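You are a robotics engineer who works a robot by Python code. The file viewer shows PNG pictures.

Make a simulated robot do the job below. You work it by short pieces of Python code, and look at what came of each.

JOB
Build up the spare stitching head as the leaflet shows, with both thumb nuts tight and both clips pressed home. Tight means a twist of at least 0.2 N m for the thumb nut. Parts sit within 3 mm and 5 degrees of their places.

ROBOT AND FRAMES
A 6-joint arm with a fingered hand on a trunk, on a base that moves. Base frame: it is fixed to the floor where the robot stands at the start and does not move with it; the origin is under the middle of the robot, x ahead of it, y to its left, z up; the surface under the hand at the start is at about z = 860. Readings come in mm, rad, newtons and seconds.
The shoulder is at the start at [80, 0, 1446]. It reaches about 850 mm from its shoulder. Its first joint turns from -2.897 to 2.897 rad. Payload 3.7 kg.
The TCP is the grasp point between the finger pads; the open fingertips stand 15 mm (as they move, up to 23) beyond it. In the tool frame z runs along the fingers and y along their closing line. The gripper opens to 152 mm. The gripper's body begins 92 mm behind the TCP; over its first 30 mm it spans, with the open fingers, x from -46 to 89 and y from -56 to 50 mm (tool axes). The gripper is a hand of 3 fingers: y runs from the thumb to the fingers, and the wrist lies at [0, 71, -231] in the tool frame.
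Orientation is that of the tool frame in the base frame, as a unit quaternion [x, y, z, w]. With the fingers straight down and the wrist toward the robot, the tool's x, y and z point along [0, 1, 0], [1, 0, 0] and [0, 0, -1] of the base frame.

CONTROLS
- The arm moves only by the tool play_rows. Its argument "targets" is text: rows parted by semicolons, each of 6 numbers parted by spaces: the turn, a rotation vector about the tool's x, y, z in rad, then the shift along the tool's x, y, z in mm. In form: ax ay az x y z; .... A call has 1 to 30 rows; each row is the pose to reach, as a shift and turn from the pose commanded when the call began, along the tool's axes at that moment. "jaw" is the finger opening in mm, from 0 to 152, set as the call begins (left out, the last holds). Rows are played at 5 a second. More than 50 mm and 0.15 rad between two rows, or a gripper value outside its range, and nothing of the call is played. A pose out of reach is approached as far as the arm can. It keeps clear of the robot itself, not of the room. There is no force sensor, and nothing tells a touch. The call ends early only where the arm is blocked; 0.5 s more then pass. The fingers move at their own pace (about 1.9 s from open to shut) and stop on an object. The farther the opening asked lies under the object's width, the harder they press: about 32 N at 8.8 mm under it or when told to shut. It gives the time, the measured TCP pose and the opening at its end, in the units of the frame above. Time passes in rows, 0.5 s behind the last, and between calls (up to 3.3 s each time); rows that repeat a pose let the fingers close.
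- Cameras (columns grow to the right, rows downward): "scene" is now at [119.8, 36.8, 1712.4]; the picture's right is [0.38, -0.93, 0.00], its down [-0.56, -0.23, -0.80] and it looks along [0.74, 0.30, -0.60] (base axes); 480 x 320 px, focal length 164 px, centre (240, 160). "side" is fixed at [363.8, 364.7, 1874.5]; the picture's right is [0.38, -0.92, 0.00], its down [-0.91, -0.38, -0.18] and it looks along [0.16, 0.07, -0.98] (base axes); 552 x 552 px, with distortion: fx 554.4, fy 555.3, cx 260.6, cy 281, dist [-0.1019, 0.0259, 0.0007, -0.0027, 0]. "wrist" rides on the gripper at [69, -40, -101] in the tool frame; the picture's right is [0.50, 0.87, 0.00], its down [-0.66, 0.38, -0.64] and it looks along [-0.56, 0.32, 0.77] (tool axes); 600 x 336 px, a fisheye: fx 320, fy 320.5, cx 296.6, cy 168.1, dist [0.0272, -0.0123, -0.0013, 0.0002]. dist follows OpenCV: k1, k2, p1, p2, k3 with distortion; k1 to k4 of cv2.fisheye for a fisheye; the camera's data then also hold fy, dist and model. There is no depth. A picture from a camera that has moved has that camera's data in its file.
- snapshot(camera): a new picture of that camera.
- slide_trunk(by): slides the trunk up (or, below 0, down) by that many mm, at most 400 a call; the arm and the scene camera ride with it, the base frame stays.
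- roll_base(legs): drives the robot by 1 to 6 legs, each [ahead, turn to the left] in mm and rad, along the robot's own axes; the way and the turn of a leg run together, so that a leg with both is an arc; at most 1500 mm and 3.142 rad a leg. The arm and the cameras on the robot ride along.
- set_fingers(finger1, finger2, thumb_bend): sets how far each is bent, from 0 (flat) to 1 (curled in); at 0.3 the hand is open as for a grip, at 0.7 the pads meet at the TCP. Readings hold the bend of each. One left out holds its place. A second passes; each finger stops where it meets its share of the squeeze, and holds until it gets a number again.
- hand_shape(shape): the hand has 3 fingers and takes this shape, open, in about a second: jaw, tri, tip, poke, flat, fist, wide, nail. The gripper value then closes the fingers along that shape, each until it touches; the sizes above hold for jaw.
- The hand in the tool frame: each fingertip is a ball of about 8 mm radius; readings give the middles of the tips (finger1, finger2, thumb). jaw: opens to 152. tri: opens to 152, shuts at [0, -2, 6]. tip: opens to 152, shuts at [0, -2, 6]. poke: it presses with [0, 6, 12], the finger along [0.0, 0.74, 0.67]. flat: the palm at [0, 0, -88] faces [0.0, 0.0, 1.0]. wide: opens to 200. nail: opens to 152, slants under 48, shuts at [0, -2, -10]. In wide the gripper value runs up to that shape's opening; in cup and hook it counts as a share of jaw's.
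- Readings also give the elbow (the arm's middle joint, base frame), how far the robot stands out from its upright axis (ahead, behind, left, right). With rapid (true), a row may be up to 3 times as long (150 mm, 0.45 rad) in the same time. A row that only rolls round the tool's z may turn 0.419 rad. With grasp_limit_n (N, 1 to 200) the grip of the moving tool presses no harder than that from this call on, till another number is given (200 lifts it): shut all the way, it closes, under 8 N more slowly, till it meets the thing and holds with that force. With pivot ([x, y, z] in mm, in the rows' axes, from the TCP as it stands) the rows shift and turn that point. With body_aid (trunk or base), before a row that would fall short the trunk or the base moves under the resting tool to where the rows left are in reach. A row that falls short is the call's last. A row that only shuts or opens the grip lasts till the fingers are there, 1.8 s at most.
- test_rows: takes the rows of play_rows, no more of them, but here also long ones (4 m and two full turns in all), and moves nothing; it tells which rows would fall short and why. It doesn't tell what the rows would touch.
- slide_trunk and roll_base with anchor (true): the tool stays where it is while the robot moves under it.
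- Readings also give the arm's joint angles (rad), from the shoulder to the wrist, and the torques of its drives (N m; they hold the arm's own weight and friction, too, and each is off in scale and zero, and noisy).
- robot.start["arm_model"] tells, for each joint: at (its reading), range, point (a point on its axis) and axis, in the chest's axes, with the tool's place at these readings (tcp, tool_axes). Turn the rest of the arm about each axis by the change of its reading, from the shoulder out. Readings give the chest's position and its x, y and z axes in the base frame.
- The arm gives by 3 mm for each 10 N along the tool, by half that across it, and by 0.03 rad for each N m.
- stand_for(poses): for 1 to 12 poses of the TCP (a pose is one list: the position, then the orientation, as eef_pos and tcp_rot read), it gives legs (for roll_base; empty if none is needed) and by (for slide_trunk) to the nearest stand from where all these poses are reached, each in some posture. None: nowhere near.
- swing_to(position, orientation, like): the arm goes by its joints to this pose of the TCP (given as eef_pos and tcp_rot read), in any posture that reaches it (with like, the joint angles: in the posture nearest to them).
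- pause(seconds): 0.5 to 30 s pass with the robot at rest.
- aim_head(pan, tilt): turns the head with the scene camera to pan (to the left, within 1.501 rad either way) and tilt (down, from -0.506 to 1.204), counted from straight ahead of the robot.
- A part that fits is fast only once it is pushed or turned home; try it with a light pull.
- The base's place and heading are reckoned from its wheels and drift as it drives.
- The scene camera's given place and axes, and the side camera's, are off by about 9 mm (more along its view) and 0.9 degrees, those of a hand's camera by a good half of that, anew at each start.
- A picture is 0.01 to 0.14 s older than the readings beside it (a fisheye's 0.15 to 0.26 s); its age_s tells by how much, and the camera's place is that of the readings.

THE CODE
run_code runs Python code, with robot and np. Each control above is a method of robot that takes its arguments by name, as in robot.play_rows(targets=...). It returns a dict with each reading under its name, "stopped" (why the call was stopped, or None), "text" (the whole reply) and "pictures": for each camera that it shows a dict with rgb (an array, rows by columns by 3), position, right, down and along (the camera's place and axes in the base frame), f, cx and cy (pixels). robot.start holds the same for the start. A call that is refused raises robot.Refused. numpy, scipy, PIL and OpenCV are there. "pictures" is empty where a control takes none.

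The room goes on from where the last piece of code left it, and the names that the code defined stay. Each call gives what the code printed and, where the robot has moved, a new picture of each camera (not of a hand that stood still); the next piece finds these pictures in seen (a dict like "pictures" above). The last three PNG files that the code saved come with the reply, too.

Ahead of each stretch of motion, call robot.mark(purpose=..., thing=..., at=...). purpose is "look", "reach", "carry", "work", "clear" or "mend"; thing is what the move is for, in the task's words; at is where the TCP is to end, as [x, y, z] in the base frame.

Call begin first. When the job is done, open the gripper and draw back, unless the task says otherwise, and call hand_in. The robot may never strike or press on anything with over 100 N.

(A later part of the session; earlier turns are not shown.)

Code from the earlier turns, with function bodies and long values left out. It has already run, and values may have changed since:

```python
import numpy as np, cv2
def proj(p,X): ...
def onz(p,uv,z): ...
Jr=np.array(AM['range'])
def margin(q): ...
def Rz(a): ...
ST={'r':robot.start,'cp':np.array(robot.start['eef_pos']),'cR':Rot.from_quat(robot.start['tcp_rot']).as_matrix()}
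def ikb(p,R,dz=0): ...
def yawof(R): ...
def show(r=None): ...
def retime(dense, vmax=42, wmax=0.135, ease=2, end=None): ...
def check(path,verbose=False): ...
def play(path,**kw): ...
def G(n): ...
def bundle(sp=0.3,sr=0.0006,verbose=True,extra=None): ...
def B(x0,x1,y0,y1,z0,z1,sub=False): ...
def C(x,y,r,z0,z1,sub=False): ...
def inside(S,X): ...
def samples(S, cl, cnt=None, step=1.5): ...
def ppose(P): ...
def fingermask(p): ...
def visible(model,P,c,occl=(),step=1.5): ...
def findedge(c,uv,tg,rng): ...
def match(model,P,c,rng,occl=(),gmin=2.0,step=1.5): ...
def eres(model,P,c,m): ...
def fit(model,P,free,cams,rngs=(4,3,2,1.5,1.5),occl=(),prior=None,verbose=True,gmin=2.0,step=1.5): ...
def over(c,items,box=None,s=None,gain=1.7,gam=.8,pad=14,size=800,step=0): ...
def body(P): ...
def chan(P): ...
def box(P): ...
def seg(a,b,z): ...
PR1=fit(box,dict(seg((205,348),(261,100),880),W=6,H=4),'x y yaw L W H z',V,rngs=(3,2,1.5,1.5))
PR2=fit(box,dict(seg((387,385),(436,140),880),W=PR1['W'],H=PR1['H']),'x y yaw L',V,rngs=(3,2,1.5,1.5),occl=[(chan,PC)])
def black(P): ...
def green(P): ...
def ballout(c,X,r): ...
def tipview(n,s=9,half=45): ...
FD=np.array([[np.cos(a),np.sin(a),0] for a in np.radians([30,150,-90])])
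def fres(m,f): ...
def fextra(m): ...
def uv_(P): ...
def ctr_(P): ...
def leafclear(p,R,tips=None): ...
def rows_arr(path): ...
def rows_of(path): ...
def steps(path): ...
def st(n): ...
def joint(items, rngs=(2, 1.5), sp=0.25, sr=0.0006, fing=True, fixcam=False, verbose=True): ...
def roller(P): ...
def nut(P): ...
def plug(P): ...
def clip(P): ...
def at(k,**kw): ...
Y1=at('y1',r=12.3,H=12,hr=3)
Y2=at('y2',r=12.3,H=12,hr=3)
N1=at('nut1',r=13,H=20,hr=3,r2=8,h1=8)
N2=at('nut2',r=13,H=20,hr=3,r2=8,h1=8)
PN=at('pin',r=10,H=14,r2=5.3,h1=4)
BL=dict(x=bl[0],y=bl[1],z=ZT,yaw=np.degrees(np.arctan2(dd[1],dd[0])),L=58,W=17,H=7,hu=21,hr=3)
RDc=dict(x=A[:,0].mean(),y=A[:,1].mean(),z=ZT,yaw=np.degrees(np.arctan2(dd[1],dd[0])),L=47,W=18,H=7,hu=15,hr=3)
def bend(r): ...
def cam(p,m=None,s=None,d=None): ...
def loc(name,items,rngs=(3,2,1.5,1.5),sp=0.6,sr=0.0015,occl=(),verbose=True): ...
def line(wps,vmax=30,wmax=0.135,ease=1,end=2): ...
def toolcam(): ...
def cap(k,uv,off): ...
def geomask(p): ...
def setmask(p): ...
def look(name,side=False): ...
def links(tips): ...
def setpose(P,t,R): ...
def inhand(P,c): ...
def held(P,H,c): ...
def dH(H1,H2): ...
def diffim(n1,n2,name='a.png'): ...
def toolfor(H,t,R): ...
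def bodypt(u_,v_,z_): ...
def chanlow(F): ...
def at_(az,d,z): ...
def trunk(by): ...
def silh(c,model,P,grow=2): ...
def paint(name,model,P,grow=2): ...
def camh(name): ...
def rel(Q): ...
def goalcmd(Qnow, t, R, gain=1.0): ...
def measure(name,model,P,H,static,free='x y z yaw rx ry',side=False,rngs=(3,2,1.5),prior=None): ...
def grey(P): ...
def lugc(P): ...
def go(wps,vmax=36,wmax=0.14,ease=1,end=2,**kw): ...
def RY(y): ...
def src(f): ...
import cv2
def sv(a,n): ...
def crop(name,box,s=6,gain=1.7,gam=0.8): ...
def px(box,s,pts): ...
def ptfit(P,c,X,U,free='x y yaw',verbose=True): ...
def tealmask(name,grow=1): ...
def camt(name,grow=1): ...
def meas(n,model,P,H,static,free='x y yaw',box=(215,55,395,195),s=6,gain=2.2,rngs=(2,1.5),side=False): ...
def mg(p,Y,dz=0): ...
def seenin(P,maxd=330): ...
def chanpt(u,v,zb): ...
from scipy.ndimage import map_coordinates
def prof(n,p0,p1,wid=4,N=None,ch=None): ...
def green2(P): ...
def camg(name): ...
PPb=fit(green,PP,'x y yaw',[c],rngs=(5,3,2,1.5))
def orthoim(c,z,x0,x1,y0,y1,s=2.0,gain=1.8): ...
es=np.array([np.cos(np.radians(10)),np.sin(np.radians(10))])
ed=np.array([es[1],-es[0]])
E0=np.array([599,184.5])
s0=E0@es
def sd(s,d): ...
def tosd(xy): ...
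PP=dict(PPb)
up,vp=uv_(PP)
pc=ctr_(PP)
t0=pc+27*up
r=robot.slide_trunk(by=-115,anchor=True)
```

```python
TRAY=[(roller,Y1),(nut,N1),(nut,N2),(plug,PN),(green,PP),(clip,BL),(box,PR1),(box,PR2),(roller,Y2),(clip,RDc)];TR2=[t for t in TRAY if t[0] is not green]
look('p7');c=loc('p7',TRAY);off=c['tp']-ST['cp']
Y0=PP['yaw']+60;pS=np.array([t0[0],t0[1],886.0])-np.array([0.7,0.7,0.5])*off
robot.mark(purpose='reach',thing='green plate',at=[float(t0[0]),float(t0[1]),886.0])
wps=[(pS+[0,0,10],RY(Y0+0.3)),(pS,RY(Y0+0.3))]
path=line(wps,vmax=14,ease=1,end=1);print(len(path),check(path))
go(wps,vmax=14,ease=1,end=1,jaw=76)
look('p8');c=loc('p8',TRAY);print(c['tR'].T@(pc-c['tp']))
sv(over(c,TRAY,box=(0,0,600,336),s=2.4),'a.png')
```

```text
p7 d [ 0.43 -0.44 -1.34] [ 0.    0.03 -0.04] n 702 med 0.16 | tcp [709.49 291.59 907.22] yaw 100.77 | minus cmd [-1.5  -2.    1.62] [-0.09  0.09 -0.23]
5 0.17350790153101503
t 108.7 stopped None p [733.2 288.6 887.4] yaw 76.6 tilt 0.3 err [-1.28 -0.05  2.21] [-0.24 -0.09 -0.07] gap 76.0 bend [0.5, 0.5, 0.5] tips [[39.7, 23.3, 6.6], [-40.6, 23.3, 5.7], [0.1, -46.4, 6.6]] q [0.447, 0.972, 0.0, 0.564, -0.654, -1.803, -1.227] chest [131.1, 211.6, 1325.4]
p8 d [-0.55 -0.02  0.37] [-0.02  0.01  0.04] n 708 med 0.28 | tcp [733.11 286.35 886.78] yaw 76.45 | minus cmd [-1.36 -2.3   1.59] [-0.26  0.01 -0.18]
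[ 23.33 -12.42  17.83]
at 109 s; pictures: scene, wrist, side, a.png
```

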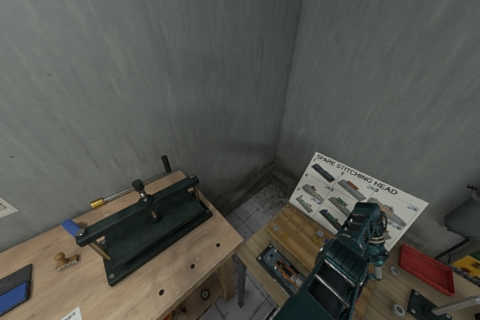

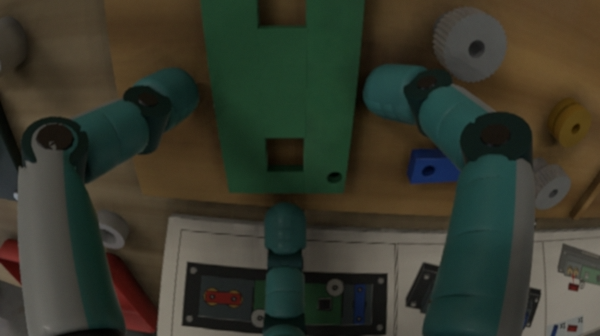

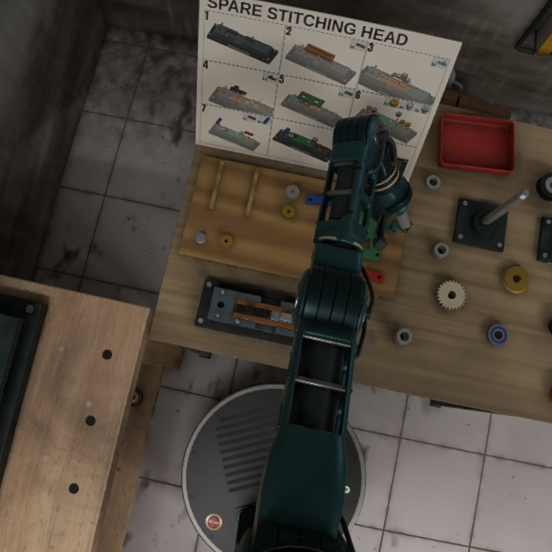

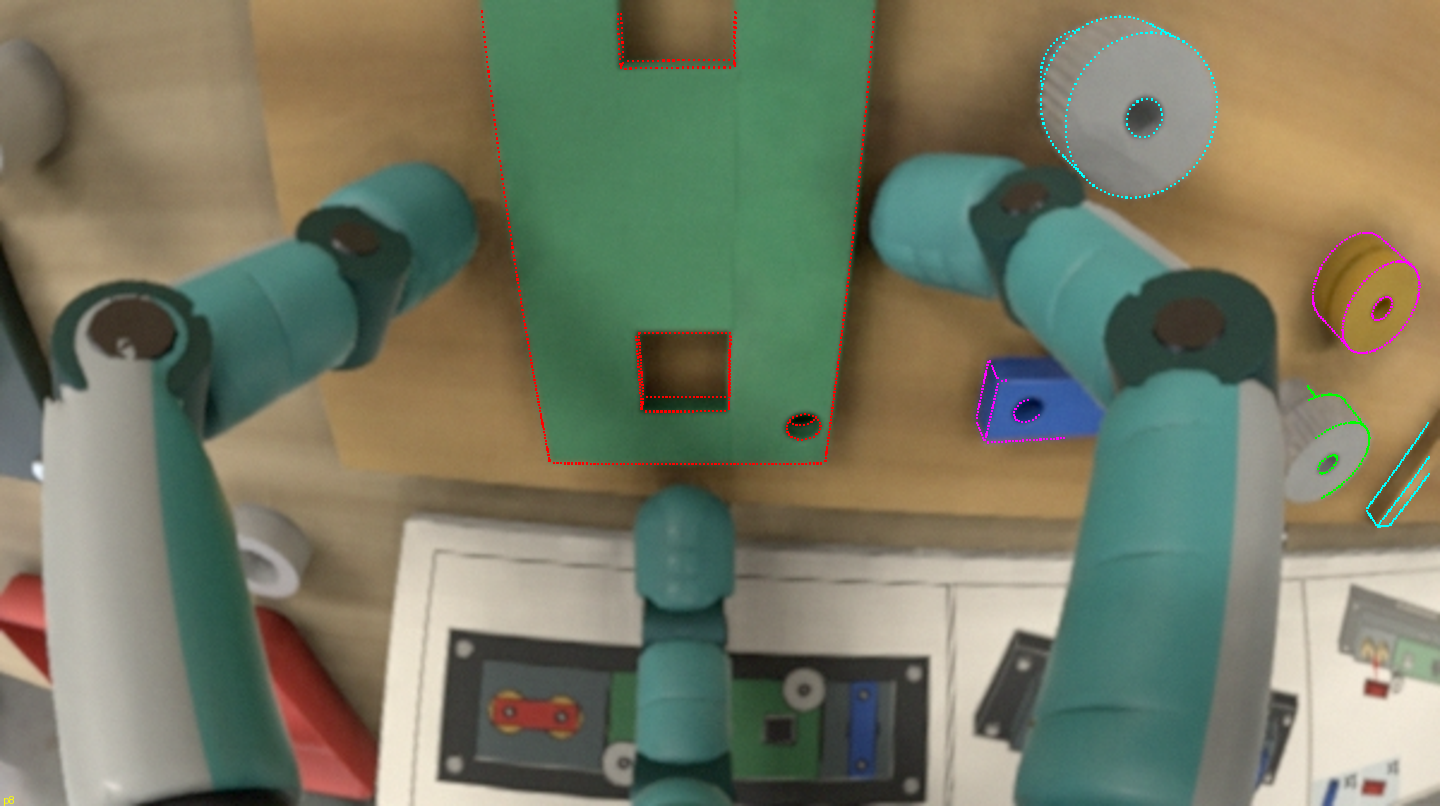

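```python
p=ST['cp']+[0,0,-1.3];R=ST['cR']
play([(p,R)]*3,jaw=58,grasp_limit_n=8);show()
look('p9');paint('p9',green,PP,4);c=loc('p9',TR2);PP=fit(green,PP,'x y yaw',[camg('p9')],rngs=(4,2,1.5));HP=inhand(PP,c);print(HP[0])
sv(over(camg('p9'),[(green,PP)],box=(100,0,460,260),s=3),'a.png')
def platepath(P,s1,d1,y1,n=60):
    a=tosd(ctr_(P));o=[]
    for t in np.linspace(0,1,n):
        fr=1-(1-t)**1.35;ft=t**1.15
        xy=sd(a[0]+(s1-a[0])*t,a[1]+(d1-a[1])*ft);o.append((xy,P['yaw']+(y1-P['yaw'])*fr))
    return o
def rectd(pts,P):
    u,v=uv_(P);d=np.atleast_2d(pts)[:,:2]-ctr_(P)[:2];q=np.abs(np.c_[d@u[:2],d@v[:2]])-[P['L']/2,P['W']/2];return np.linalg.norm(np.maximum(q,0),axis=1)
pp=platepath(PP,785,-6.5,100.4);mins={}
for xy,yw in pp:
    Q=dict(PP,x=xy[0],y=xy[1],yaw=yw);u,v=uv_(Q);cor=np.array([ctr_(Q)+a*61*u+b*29*v for a in(-1,-.5,0,.5,1) for b in(-1,0,1)])
    pt,Rt=toolfor(HP,*ppose(Q));tips=np.array([pt+Rt@(FD[k]*42) for k in range(3)]);kn=np.array([pt+Rt@(FD[k]*51) for k in range(3)])
    D={'b1':rectd(sd(728.4,70),Q)[0]-14.5,'b2':rectd(sd(858.8,33),Q)[0]-14.5,'N2':rectd(ctr_(N2),Q)[0]-7.6,'blue':rectd(cor,BL).min(),'red':rectd(cor,RDc).min(),'leaf':848-(cor[:,:2]@es).max(),
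       'tipN2':np.linalg.norm(kn[:,:2]-ctr_(N2)[:2],axis=1).min()-24,'tipblue':rectd(tips,BL).min()-10.4,'tipleaf':850-(tips[:,:2]@es).max()-10.4,'tipred':rectd(tips,RDc).min()-10.4}
    for k,x in D.items(): mins[k]=min(mins.get(k,999),round(float(x),1))
print(mins)
```

```text
t 109.7 stopped None p [733.1 288.7 886.7] yaw 76.7 tilt 0.3 err [-1.38  0.05  2.81] [-0.24 -0.09  0.05] gap 60.8 bend [0.55, 0.56, 0.54] tips [[31.8, 18.2, 5.0], [-30.9, 18.0, 4.8], [-0.4, -36.6, 5.7]] q [0.447, 0.974, 0.0, 0.559, -0.653, -1.799, -1.225] chest [130.9, 211.7, 1325.5]
p9 d [ 1.29 -0.7  -1.53] [-0.08 -0.   -0.02] n 392 med 0.29 | tcp [733.59 286.87 886.13] yaw 76.48 | minus cmd [-0.88 -1.78  2.24] [-0.28 -0.1  -0.14]
green x=707.67(0.05) y=279.78(0.04) yaw=16.36(0.06) | [('p9', 262, 0.21)]
[ 23.6  -12.89  17.14]
{'b1': 17.1, 'b2': 30.0, 'N2': 30.0, 'blue': 22.6, 'red': 17.6, 'leaf': 24.4, 'tipN2': 9.0, 'tipblue': 29.3, 'tipleaf': 17.7, 'tipred': 62.2}
at 110 s; pictures: scene, wrist, side, a.png
```

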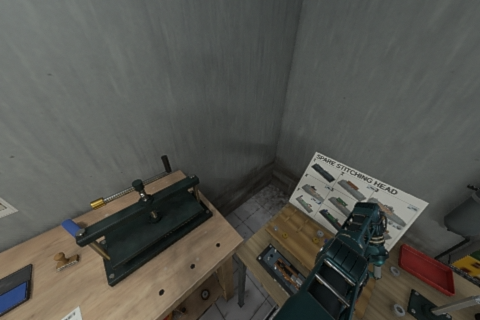

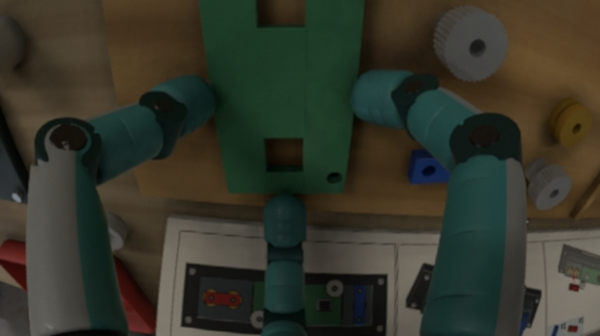

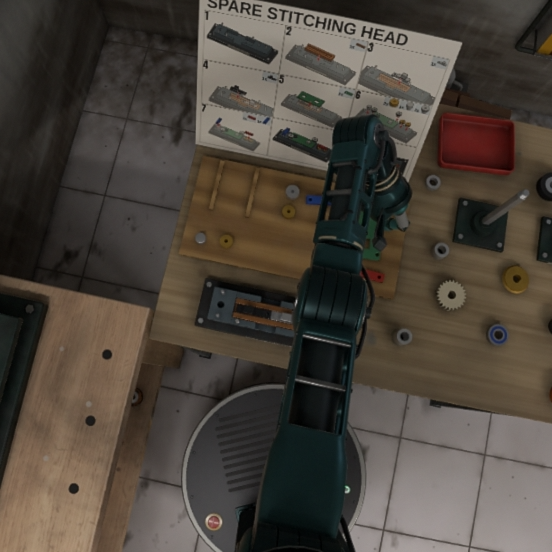

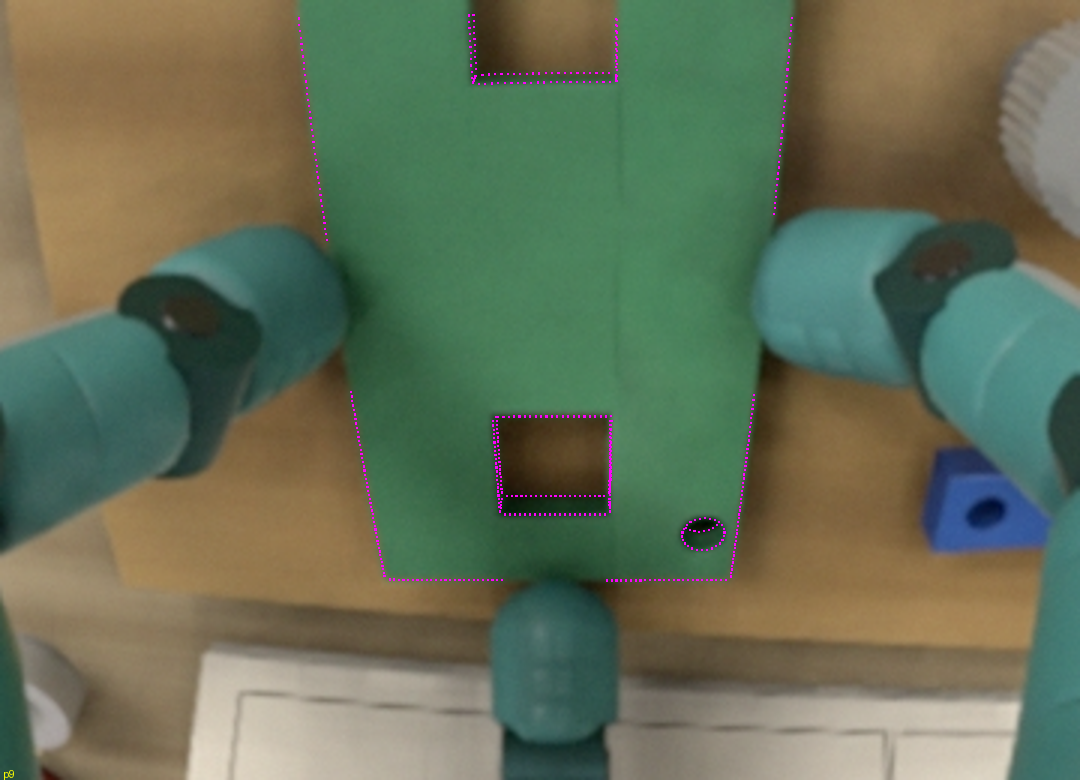

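```python
p=ST['cp'].copy();R=ST['cR']
play([(p,R),(p+[0,0,-2.2],R),(p+[0,0,-4.6],R)],jaw=73);show()
look('p10');paint('p10',green,PP,4);TRAY=TR2+[(green,PP)];c=loc('p10',TRAY)
sv(np.concatenate([crop(n,(100,40,460,260),2.5) for n in ['p8','p10']],0),'a.png')
```

```text
t 111.2 stopped None p [732.1 287.7 885.7] yaw 76.6 tilt 0.2 err [-2.38 -0.95  6.41] [-0.13 -0.1  -0.07] gap 74.5 bend [0.5, 0.51, 0.51] tips [[39.9, 23.4, 6.9], [-38.6, 23.0, 6.6], [0.4, -45.4, 6.3]] q [0.449, 0.984, 0.0, 0.527, -0.649, -1.782, -1.215] chest [129.8, 212.5, 1325.4]
p10 d [-0.29  0.75  0.08] [-0.03  0.02  0.02] n 400 med 0.32 | tcp [732.98 286.12 885.17] yaw 76.48 | minus cmd [-1.49 -2.53  5.88] [-0.08 -0.06 -0.15]
at 111 s; pictures: scene, wrist, side, a.png
```

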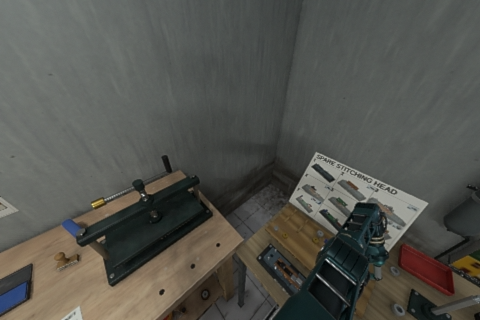

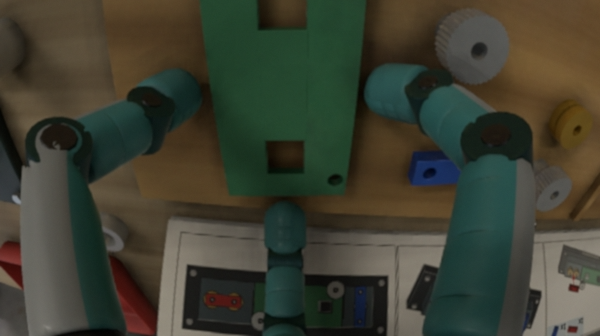

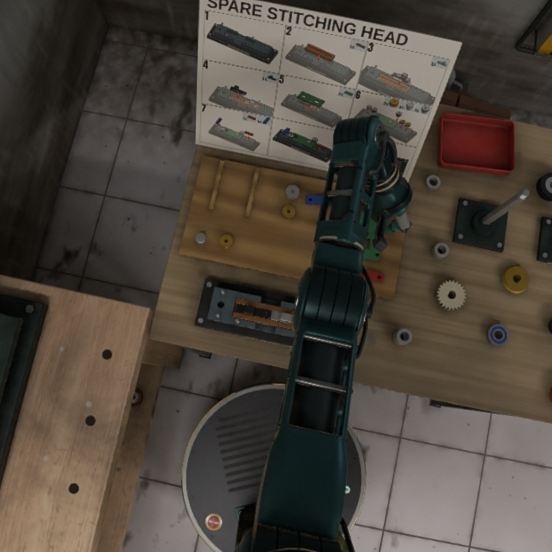

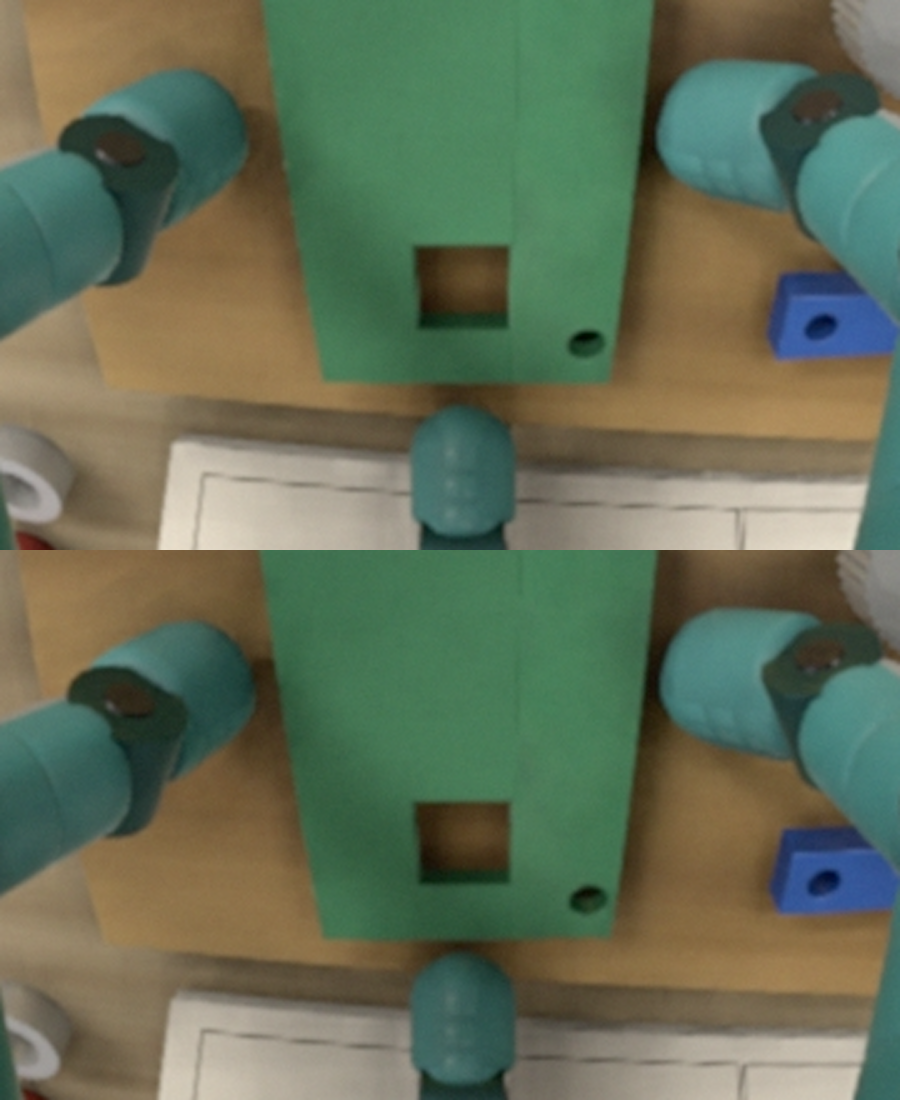

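```python
p=ST['cp'].copy();p[2]=883.4
play([(p,R)]*3,jaw=58,grasp_limit_n=8);show()
off=np.array([-1.0,-2.0,0])
def toolpath(pp,z):
    o=[];t0_,R0_=ppose(PP)
    for xy,yw in pp:
        dR=Rz(np.radians(yw-PP['yaw']));pt=np.r_[xy,0]+dR@(ST['cp']+off-t0_)*[1,1,0]-off;pt[2]=z;o.append((pt,dR@ST['cR']))
    return o
pp=platepath(PP,785,-7.5,100.4);dense=toolpath(pp,883.6);dense[0]=(ST['cp'],ST['cR'])
path=retime(dense,vmax=14,wmax=0.11,ease=2,end=2);print(len(path),check(path),path[-1][0],yawof(path[-1][1]))
robot.mark(purpose='work',thing='green plate',at=[float(path[-1][0][0]),float(path[-1][0][1]),885.5])
play(path);show()
look('p11',side=True);Q=held(PP,HP,cam('p11'));paint('p11',green,Q,5);c=loc('p11',TR2)
Q=fit(green,dict(Q,z=PP['z'],rx=0.,ry=0.),'x y yaw',[camg('p11')],rngs=(6,4,2,1.5));print(tosd(ctr_(Q)),dH(HP,inhand(Q,c)))
sv(over(camg('p11'),[(green,Q)]+TR2,box=(0,0,600,336),s=2.4),'a.png')
```

```text
t 112.2 stopped None p [732.3 288.  885.4] yaw 76.6 tilt 0.1 err [-2.18 -0.65  2.  ] [-0.11  0.01 -0.07] gap 61.6 bend [0.54, 0.55, 0.54] tips [[32.9, 19.6, 5.1], [-32.3, 18.3, 5.0], [0.2, -37.0, 4.6]] q [0.447, 0.974, 0.0, 0.557, -0.654, -1.798, -1.225] chest [130.2, 213.2, 1324.5]
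16 0.23202910650454633 [755.12 248.59 883.6 ] 160.66789119217083
t 115.9 stopped None p [753.2 249.3 887.9] yaw 160.5 tilt 0.6 err [-1.92  0.71  4.3 ] [-0.18 -0.55 -0.21] gap 58.0 bend [0.54, 0.55, 0.55] tips [[34.0, 19.6, 6.0], [-31.6, 18.8, 6.5], [0.6, -34.0, 5.1]] q [0.593, 0.632, 0.0, 1.251, -0.255, -1.22, -2.765] chest [128.9, 213.9, 1325.5]
p11 d [0.2  0.07 0.85] [0.07 0.   0.08] n 312 med 0.27 | tcp [753.39 249.18 887.19] yaw 160.42 | minus cmd [-1.73  0.59  3.59] [-0.16 -0.59 -0.25]
green x=758.75(0.14) y=222.89(0.21) yaw=100.61(0.31) | [('p11', 81, 0.3)]
[785.93 -10.06] (array([ 0.15, -0.99, -1.2 ]), array([ 0.26, -0.29,  0.31]))
at 116 s; pictures: scene, wrist, side, a.png
```

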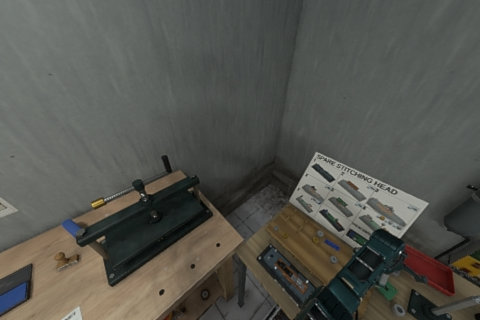

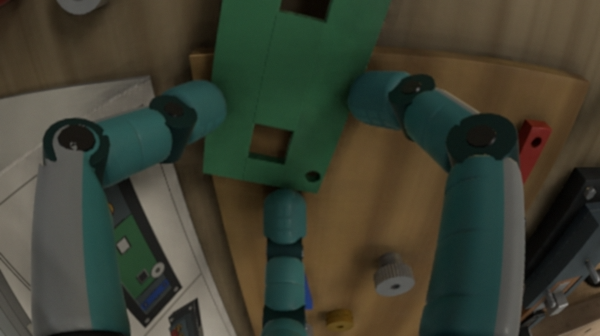

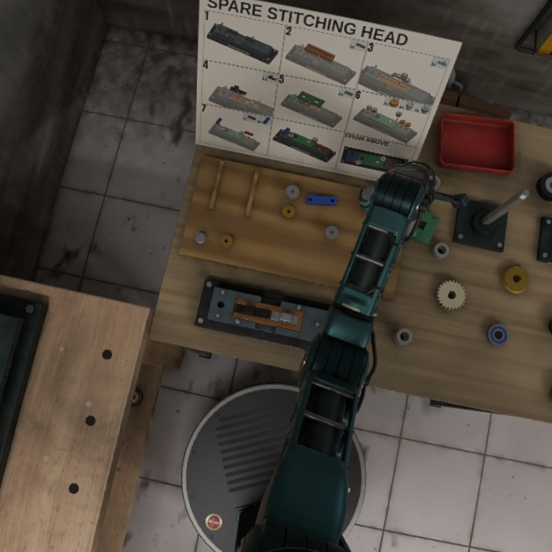

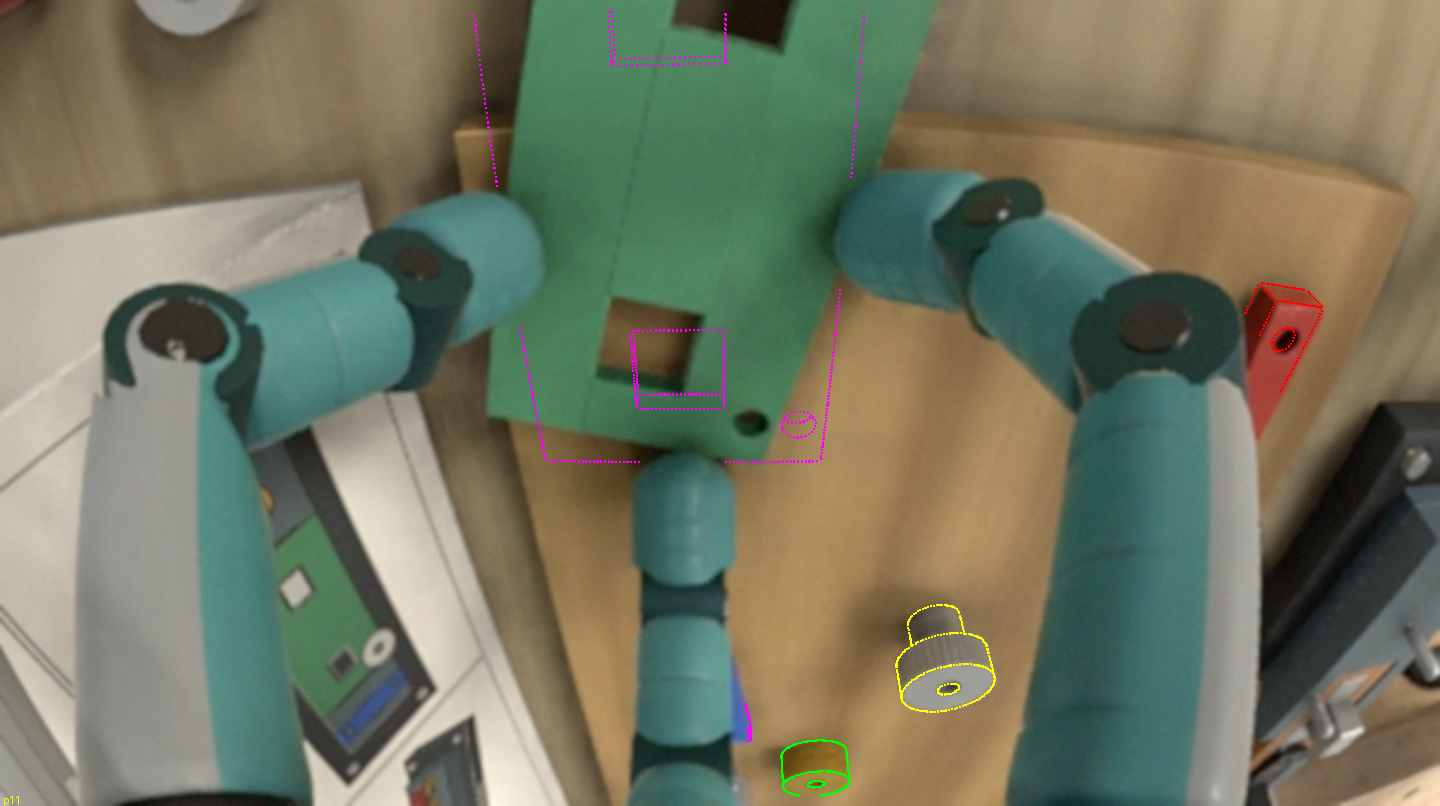

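```python
c=camg('p11');P=dict(Q);l=P['L']/2;w=P['W']/2;H=P['H'];ww=P['ww']/2
U=px((0,0),2.4,[(487,415),(765,460),(611,297),(705,316),(686,391),(597,376),(750,423)])
X=[[l,-w,H],[l,w,H],[P['a0'],-ww,H],[P['a0'],ww,H],[P['a1'],ww,H],[P['a1'],-ww,H],[P['hu'],P['hv'],H]]
Q=ptfit(P,c,X,U);paint('p11',green,Q,4);loc('p11',TR2);c=camg('p11')
Q=fit(green,Q,'x y yaw',[c],rngs=(3,2,1.5));Q6=fit(green,Q,'x y z yaw rx ry',[c],rngs=(2,1.5));print(tosd(ctr_(Q)),tosd(c['tp']))
for pt in[(455,133),(510,130),(900,122),(1100,135),(1300,170),(1408,200),(512,425),(600,700)]:
    X=onz(c,px((0,0),2.4,[pt]),868.8);print(pt,np.round(tosd(np.ravel(X)),1))
sv(over(c,[(green,Q)]+TR2,box=(100,0,460,260),s=3),'a.png');sv(orthoim(c,868.8,660,860,140,340,4),'b.png')
```

```text
{'x': 756.28, 'y': 217.74, 'yaw': 87.16} res [ 0.6 -0.6 -0.   1.1 -0.3 -0.5 -0.  -0.8 -1.   0.8 -0.5  0.4  1.3 -0.2]
p11 d [0.2  0.07 0.85] [0.07 0.   0.08] n 312 med 0.27 | tcp [753.39 249.18 887.19] yaw 160.42 | minus cmd [-1.73  0.59  3.59] [-0.16 -0.59 -0.25]
green x=756.10(0.04) y=218.03(0.05) yaw=86.51(0.07) | [('p11', 248, 0.24)]
green x=756.08(0.05) y=217.98(0.08) z=868.99(0.18) yaw=86.42(0.08) rx=-0.79(0.27) ry=-0.22(0.17) | [('p11', 230, 0.16)]
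[782.47  -5.74] [785.22 -36.89]
(455, 133) [822.4  -1.1]
(510, 130) [812.8  -1.2]
(900, 122) [748.7   0.6]
(1100, 135) [712.1   1.6]
(1300, 170) [663.6   1.3]
(1408, 200) [626.3   0. ]
(512, 425) [821.6 -65.6]
(600, 700) [ 814.5 -183.5]
at 116 s; pictures: a.png, b.png
```

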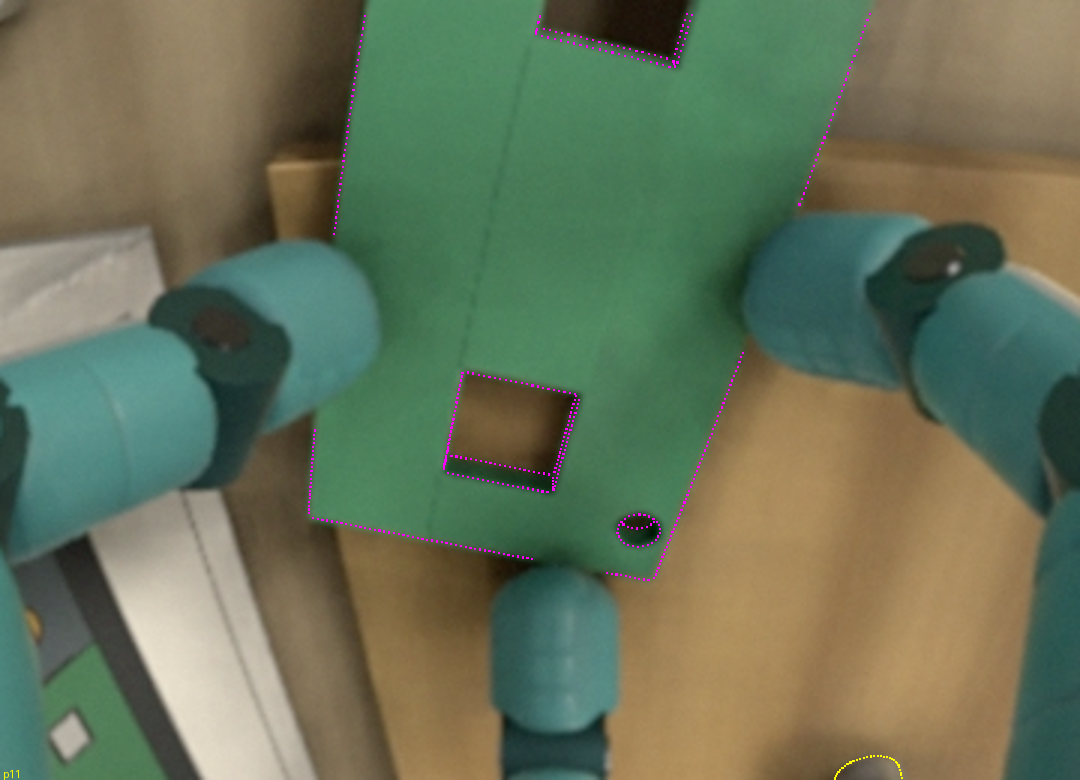

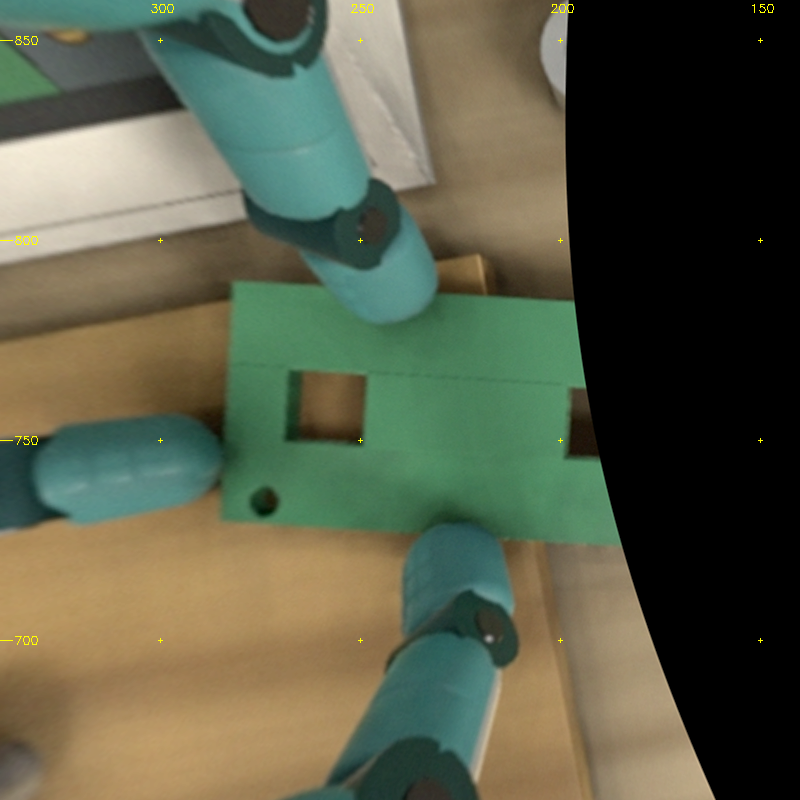

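```python
PP=dict(Q,rx=0.,ry=0.,z=PP['z']);c=cam('p11');off=(c['tp']-ST['cp'])*[1,1,0];R=ST['cR'];z=883.6
def tsd(s,d,z): return np.r_[sd(s,d),z]-off
robot.mark(purpose='work',thing='green plate',at=[float(x) for x in np.r_[sd(772,-62),885.5]])
path=[(ST['cp'],R),(ST['cp'],R),(tsd(786,-42,z),R),(tsd(788,-52,z),R),(tsd(789.5,-61,z),R),(tsd(787,-63.5,z),R),(tsd(782,-63.5,z),R),(tsd(777,-63,z),R),(tsd(773.5,-62.5,z),R),(tsd(772,-62.3,z),R)]
print(check(path));play(path,jaw=80);show()
Q=dict(PP);xy=sd(780,-6);Q.update(x=xy[0],y=xy[1],yaw=99.)
look('p12',side=True);paint('p12',green,Q,8);c=loc('p12',TR2)
Q=fit(green,Q,'x y yaw',[camg('p12')],rngs=(10,6,4,2,1.5));print(tosd(ctr_(Q)),tosd(c['tp']))
sv(over(camg('p12'),[(green,Q)]+TR2,box=(0,0,600,336),s=2.4),'a.png')
```

```text
0.23246608026806292
t 119.0 stopped None p [735.8 270.5 886.3] yaw 160.5 tilt 0.4 err [-1.89 -0.82  2.7 ] [ 0.01 -0.41 -0.14] gap 80.2 bend [0.49, 0.49, 0.49] tips [[41.3, 24.0, 6.5], [-41.6, 23.7, 6.1], [0.3, -48.9, 5.4]] q [0.548, 0.578, 0.0, 1.347, -0.274, -1.276, -2.733] chest [130.2, 212.6, 1324.2]
p12 d [ 0.43 -0.1  -0.13] [ 0.01 -0.02  0.07] n 325 med 0.26 | tcp [736.84 270.66 885.41] yaw 160.51 | minus cmd [-0.85 -0.66  1.81] [ 0.1  -0.36 -0.16]
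green x=751.90(0.06) y=214.13(0.05) yaw=95.11(0.11) | [('p12', 197, 0.2)]
[777.66  -2.63] [772.65 -60.91]
at 119 s; pictures: scene, wrist, side, a.png
```

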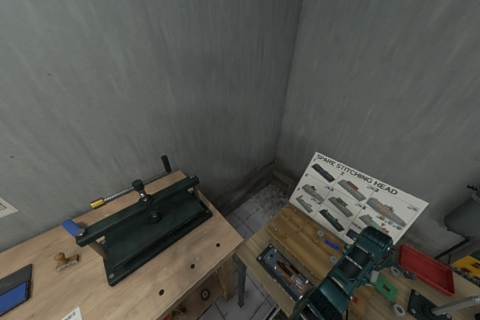

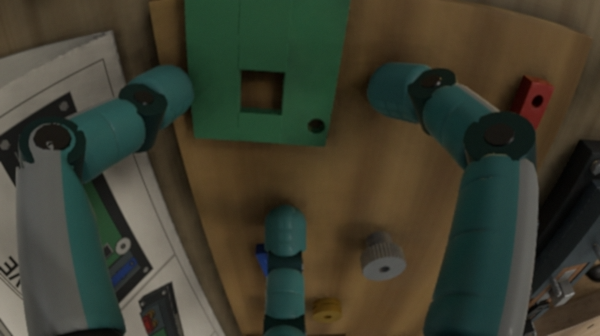

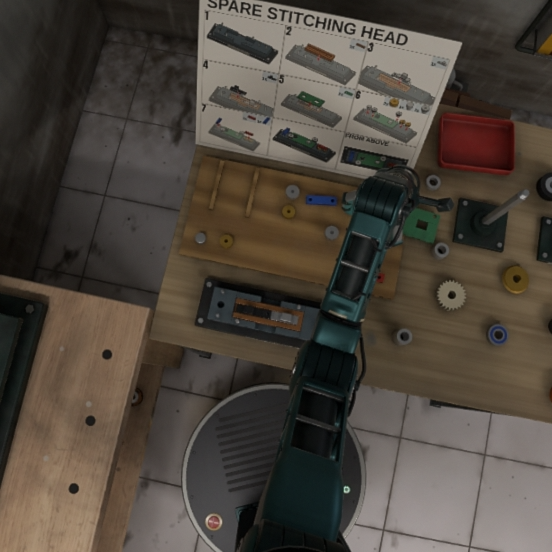

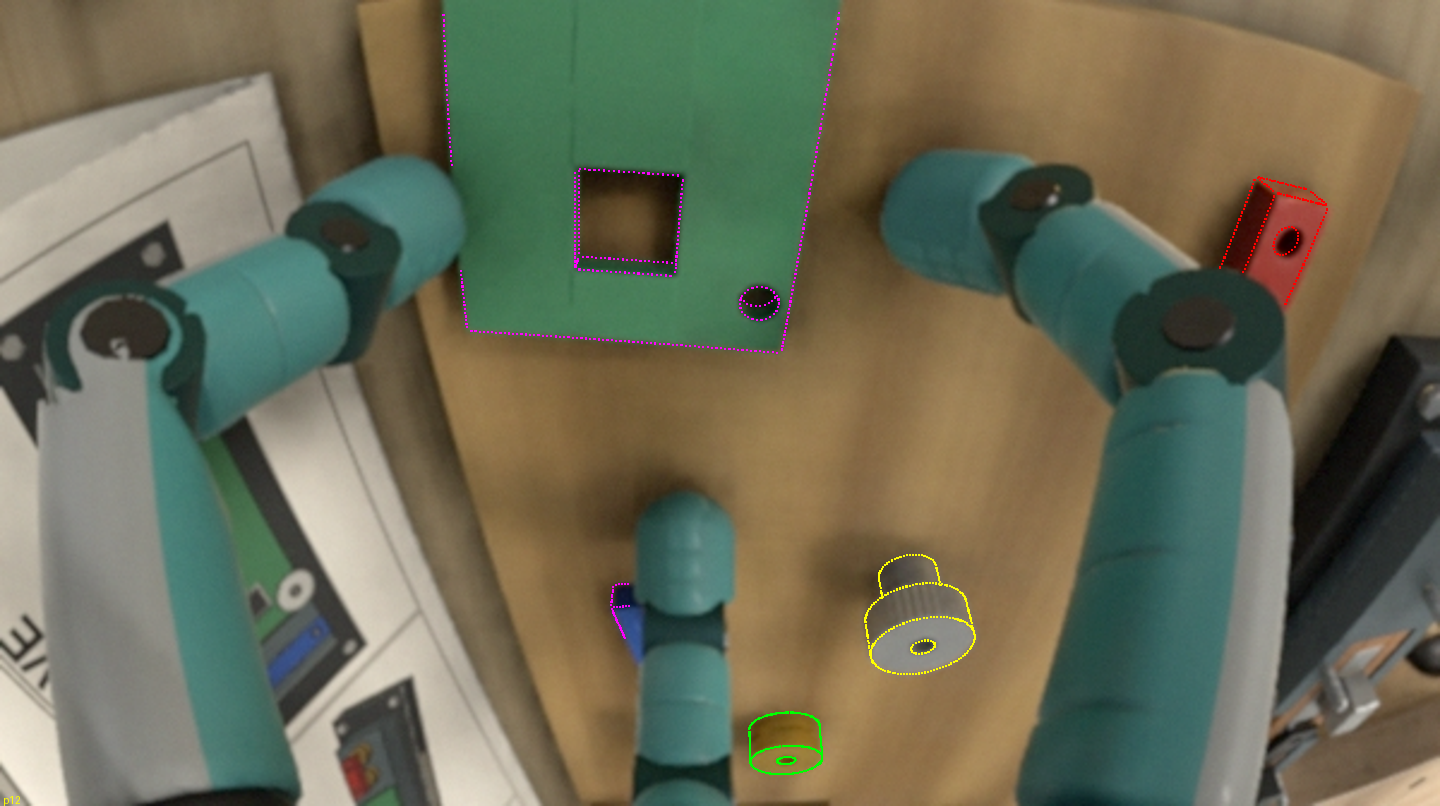

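```python
PP=dict(Q,rx=0.,ry=0.,z=PP['z']);up,vp=uv_(PP);pc=ctr_(PP);pE=np.r_[(pc-42.5*up)[:2],0];YE=PP['yaw']
robot.mark(purpose='reach',thing='green plate',at=[float(pE[0]),float(pE[1]),878.0])
p0=ST['cp'];wps=[(p0+np.r_[2.5*es,10],ST['cR']),(np.r_[sd(775,-40),903],RY(150)),(pE+[1,1.2,900],RY(YE+0.2))]
path=line(wps,vmax=30,wmax=0.14);print(len(path),check(path))
go(wps,vmax=30,wmax=0.14)
print(bend(46),bend(32),bend(37),bend(21))
r=robot.set_fingers(finger1=float(bend(46)),finger2=float(bend(46)),thumb_bend=float(bend(32)));ST['r']=r;show()
look('p13',side=True);c=loc('p13',TR2+[(green,PP)])
Q6=fit(green,PP,'x y z yaw rx ry',[camg('p13')],rngs=(3,2,1.5));print(c['tR'].T@(ctr_(Q6)-c['tp']))
sv(over(camg('p13'),[(green,Q6)]+TR2,box=(0,0,600,336),s=2.4),'a.png')
```

```text
10 0.2834037710257986
t 121.4 stopped None p [753.3 171.8 901.5] yaw 95.2 tilt 0.3 err [-3.38 -1.2   1.5 ] [-0.24  0.22 -0.16] gap 79.5 bend [0.49, 0.49, 0.49] tips [[41.3, 24.0, 6.5], [-41.6, 23.7, 6.1], [0.2, -48.1, 6.2]] q [0.653, 0.901, 0.0, 0.775, -0.696, -1.576, -1.733] chest [130.4, 212.4, 1324.2]
0.5005263157894737 0.5742105263157895 0.5478947368421052 0.6321052631578947
t 122.4 stopped None p [753.2 172.1 901.6] yaw 95.3 tilt 0.4 err [-3.48 -0.9   1.6 ] [-0.24  0.33 -0.04] gap 54.6 bend [0.5, 0.5, 0.57] tips [[39.3, 23.1, 6.1], [-39.8, 23.3, 6.3], [-0.8, -33.2, 5.4]] q [0.653, 0.899, 0.0, 0.777, -0.696, -1.576, -1.735] chest [130.3, 212.5, 1324.2]
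p13 d [ 1.97 -0.02 -0.48] [ 0.02 -0.07 -0.04] n 914 med 0.23 | tcp [755.06 171.44 902.09] yaw 95.27 | minus cmd [-1.62 -1.57  2.09] [-0.31  0.16 -0.04]
green x=751.24(0.11) y=214.15(0.12) z=868.75(0.22) yaw=96.33(0.09) rx=-0.44(0.25) ry=-0.00(0.14) | [('p13', 400, 0.16)]
[-0.23 43.05 33.12]
at 122 s; pictures: scene, wrist, side, a.png
```

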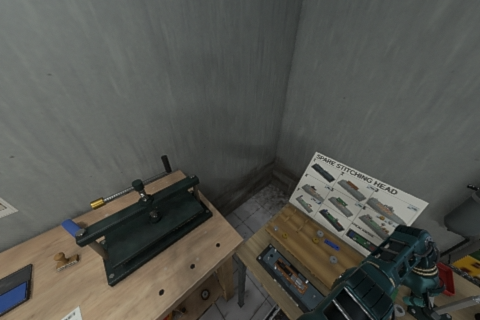

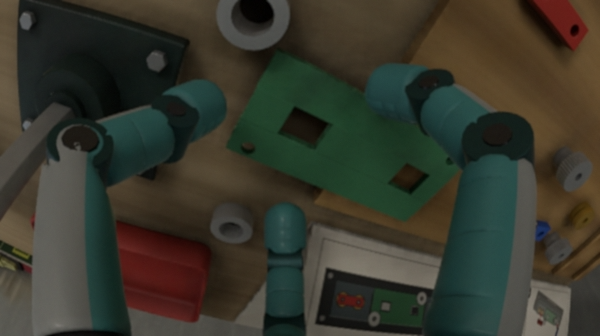

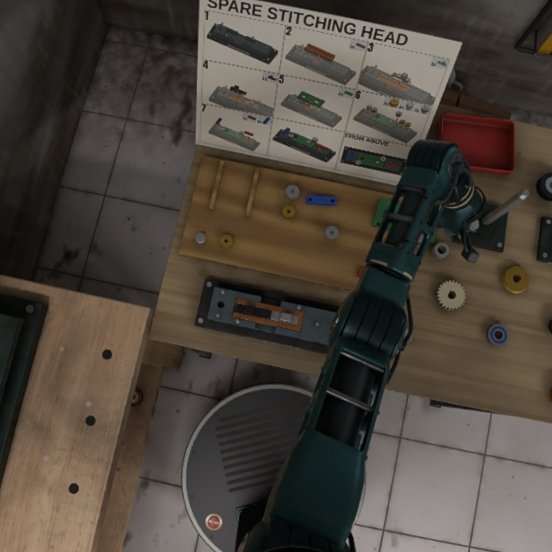

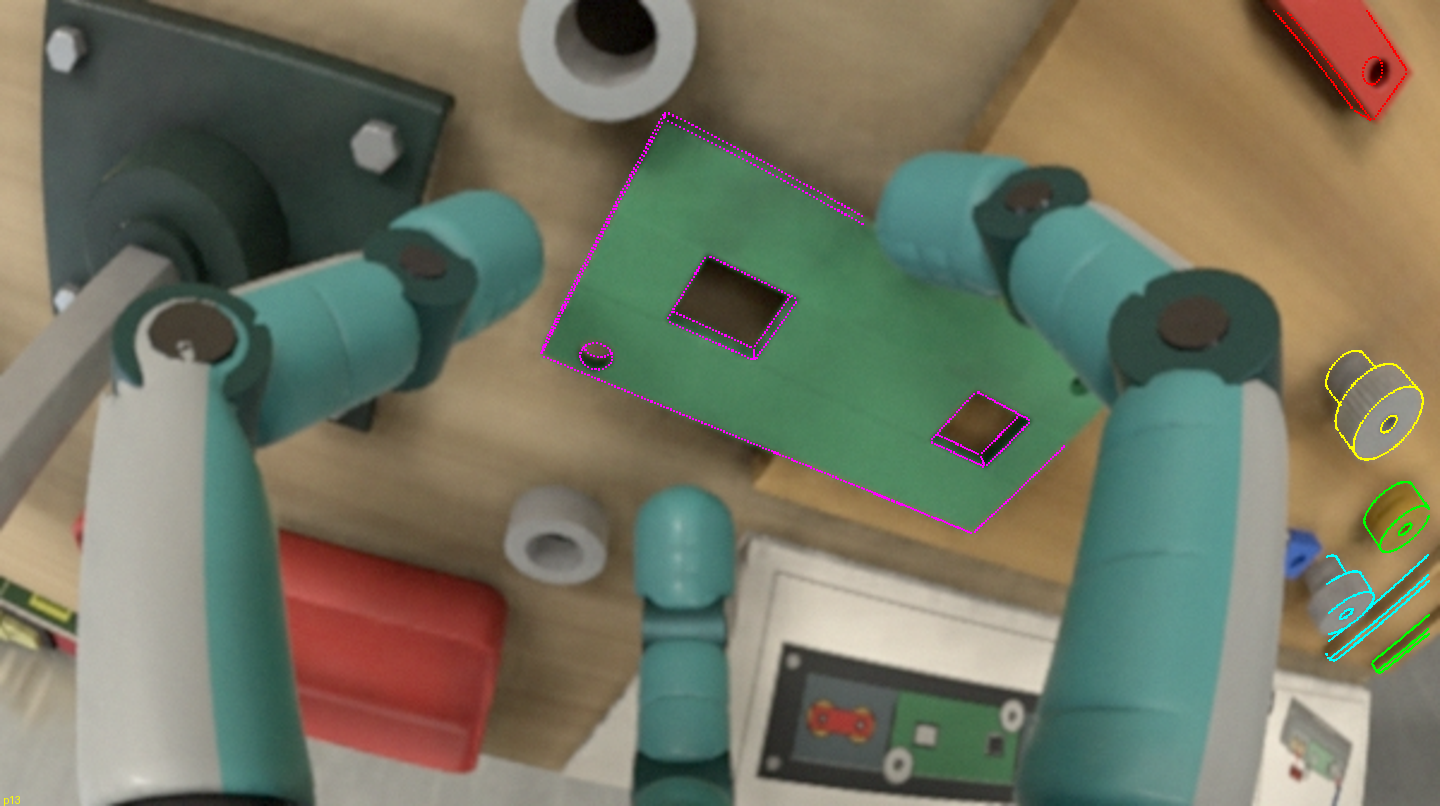

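```python
PP=dict(Q6,z=PP['z'],rx=0.,ry=0.);paint('p13',green,PP,3);loc('p13',TR2);PP=fit(green,PP,'x y yaw',[camg('p13')],rngs=(2,1.5));print(tosd(ctr_(PP)))
c=cam('p13');up,vp=uv_(PP);pc=ctr_(PP);off=c['tp']-ST['cp']
p=np.r_[(pc-42.5*up)[:2],878.0]-off;R=RY(PP['yaw']+0.05);print(p,ST['cp'])
path=line([(p+[0,0,16],R),(p,R)],vmax=9,ease=1,end=2);print(len(path),check(path))
play(path,grasp_limit_n=26);show()
look('p14');c=loc('p14',TR2+[(green,PP)]);Q6=fit(green,PP,'x y z yaw rx ry',[camg('p14')],rngs=(3,2,1.5));print(inhand(Q6,c)[0])
sv(over(camg('p14'),[(green,Q6)]+TR2,box=(0,0,600,336),s=2.4),'a.png')
```

```text
p13 d [ 1.98  0.28 -0.77] [ 0.05 -0.07 -0.03] n 550 med 0.18 | tcp [755.07 171.74 901.81] yaw 95.28 | minus cmd [-1.62 -1.26  1.81] [-0.28  0.16 -0.03]
green x=751.02(0.04) y=214.19(0.06) yaw=96.33(0.06) | [('p13', 396, 0.17)]
[776.8   -2.84]
[757.32 173.21 876.19] [756.68 173.   900.  ]
5 0.46225134084960606
t 123.8 stopped None p [755.  172.4 878.5] yaw 96.2 tilt 0.3 err [-2.32 -0.81  2.31] [-0.13  0.22 -0.19] gap 54.3 bend [0.5, 0.5, 0.57] tips [[39.3, 23.1, 6.1], [-39.8, 23.3, 6.3], [-0.8, -33.2, 5.4]] q [0.651, 0.911, 0.0, 0.661, -0.698, -1.489, -1.681] chest [130.3, 212.5, 1324.2]
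p14 d [0.75 0.05 1.13] [-0.   -0.06  0.04] n 861 med 0.21 | tcp [756.19 172.32 879.33] yaw 96.14 | minus cmd [-1.13 -0.89  3.13] [-0.21  0.23 -0.24]
green x=751.24(0.11) y=214.45(0.12) z=868.56(0.19) yaw=96.33(0.08) rx=-0.22(0.20) ry=0.02(0.11) | [('p14', 374, 0.18)]
[ 0.36 42.45 10.64]
at 124 s; pictures: scene, wrist, side, a.png
```

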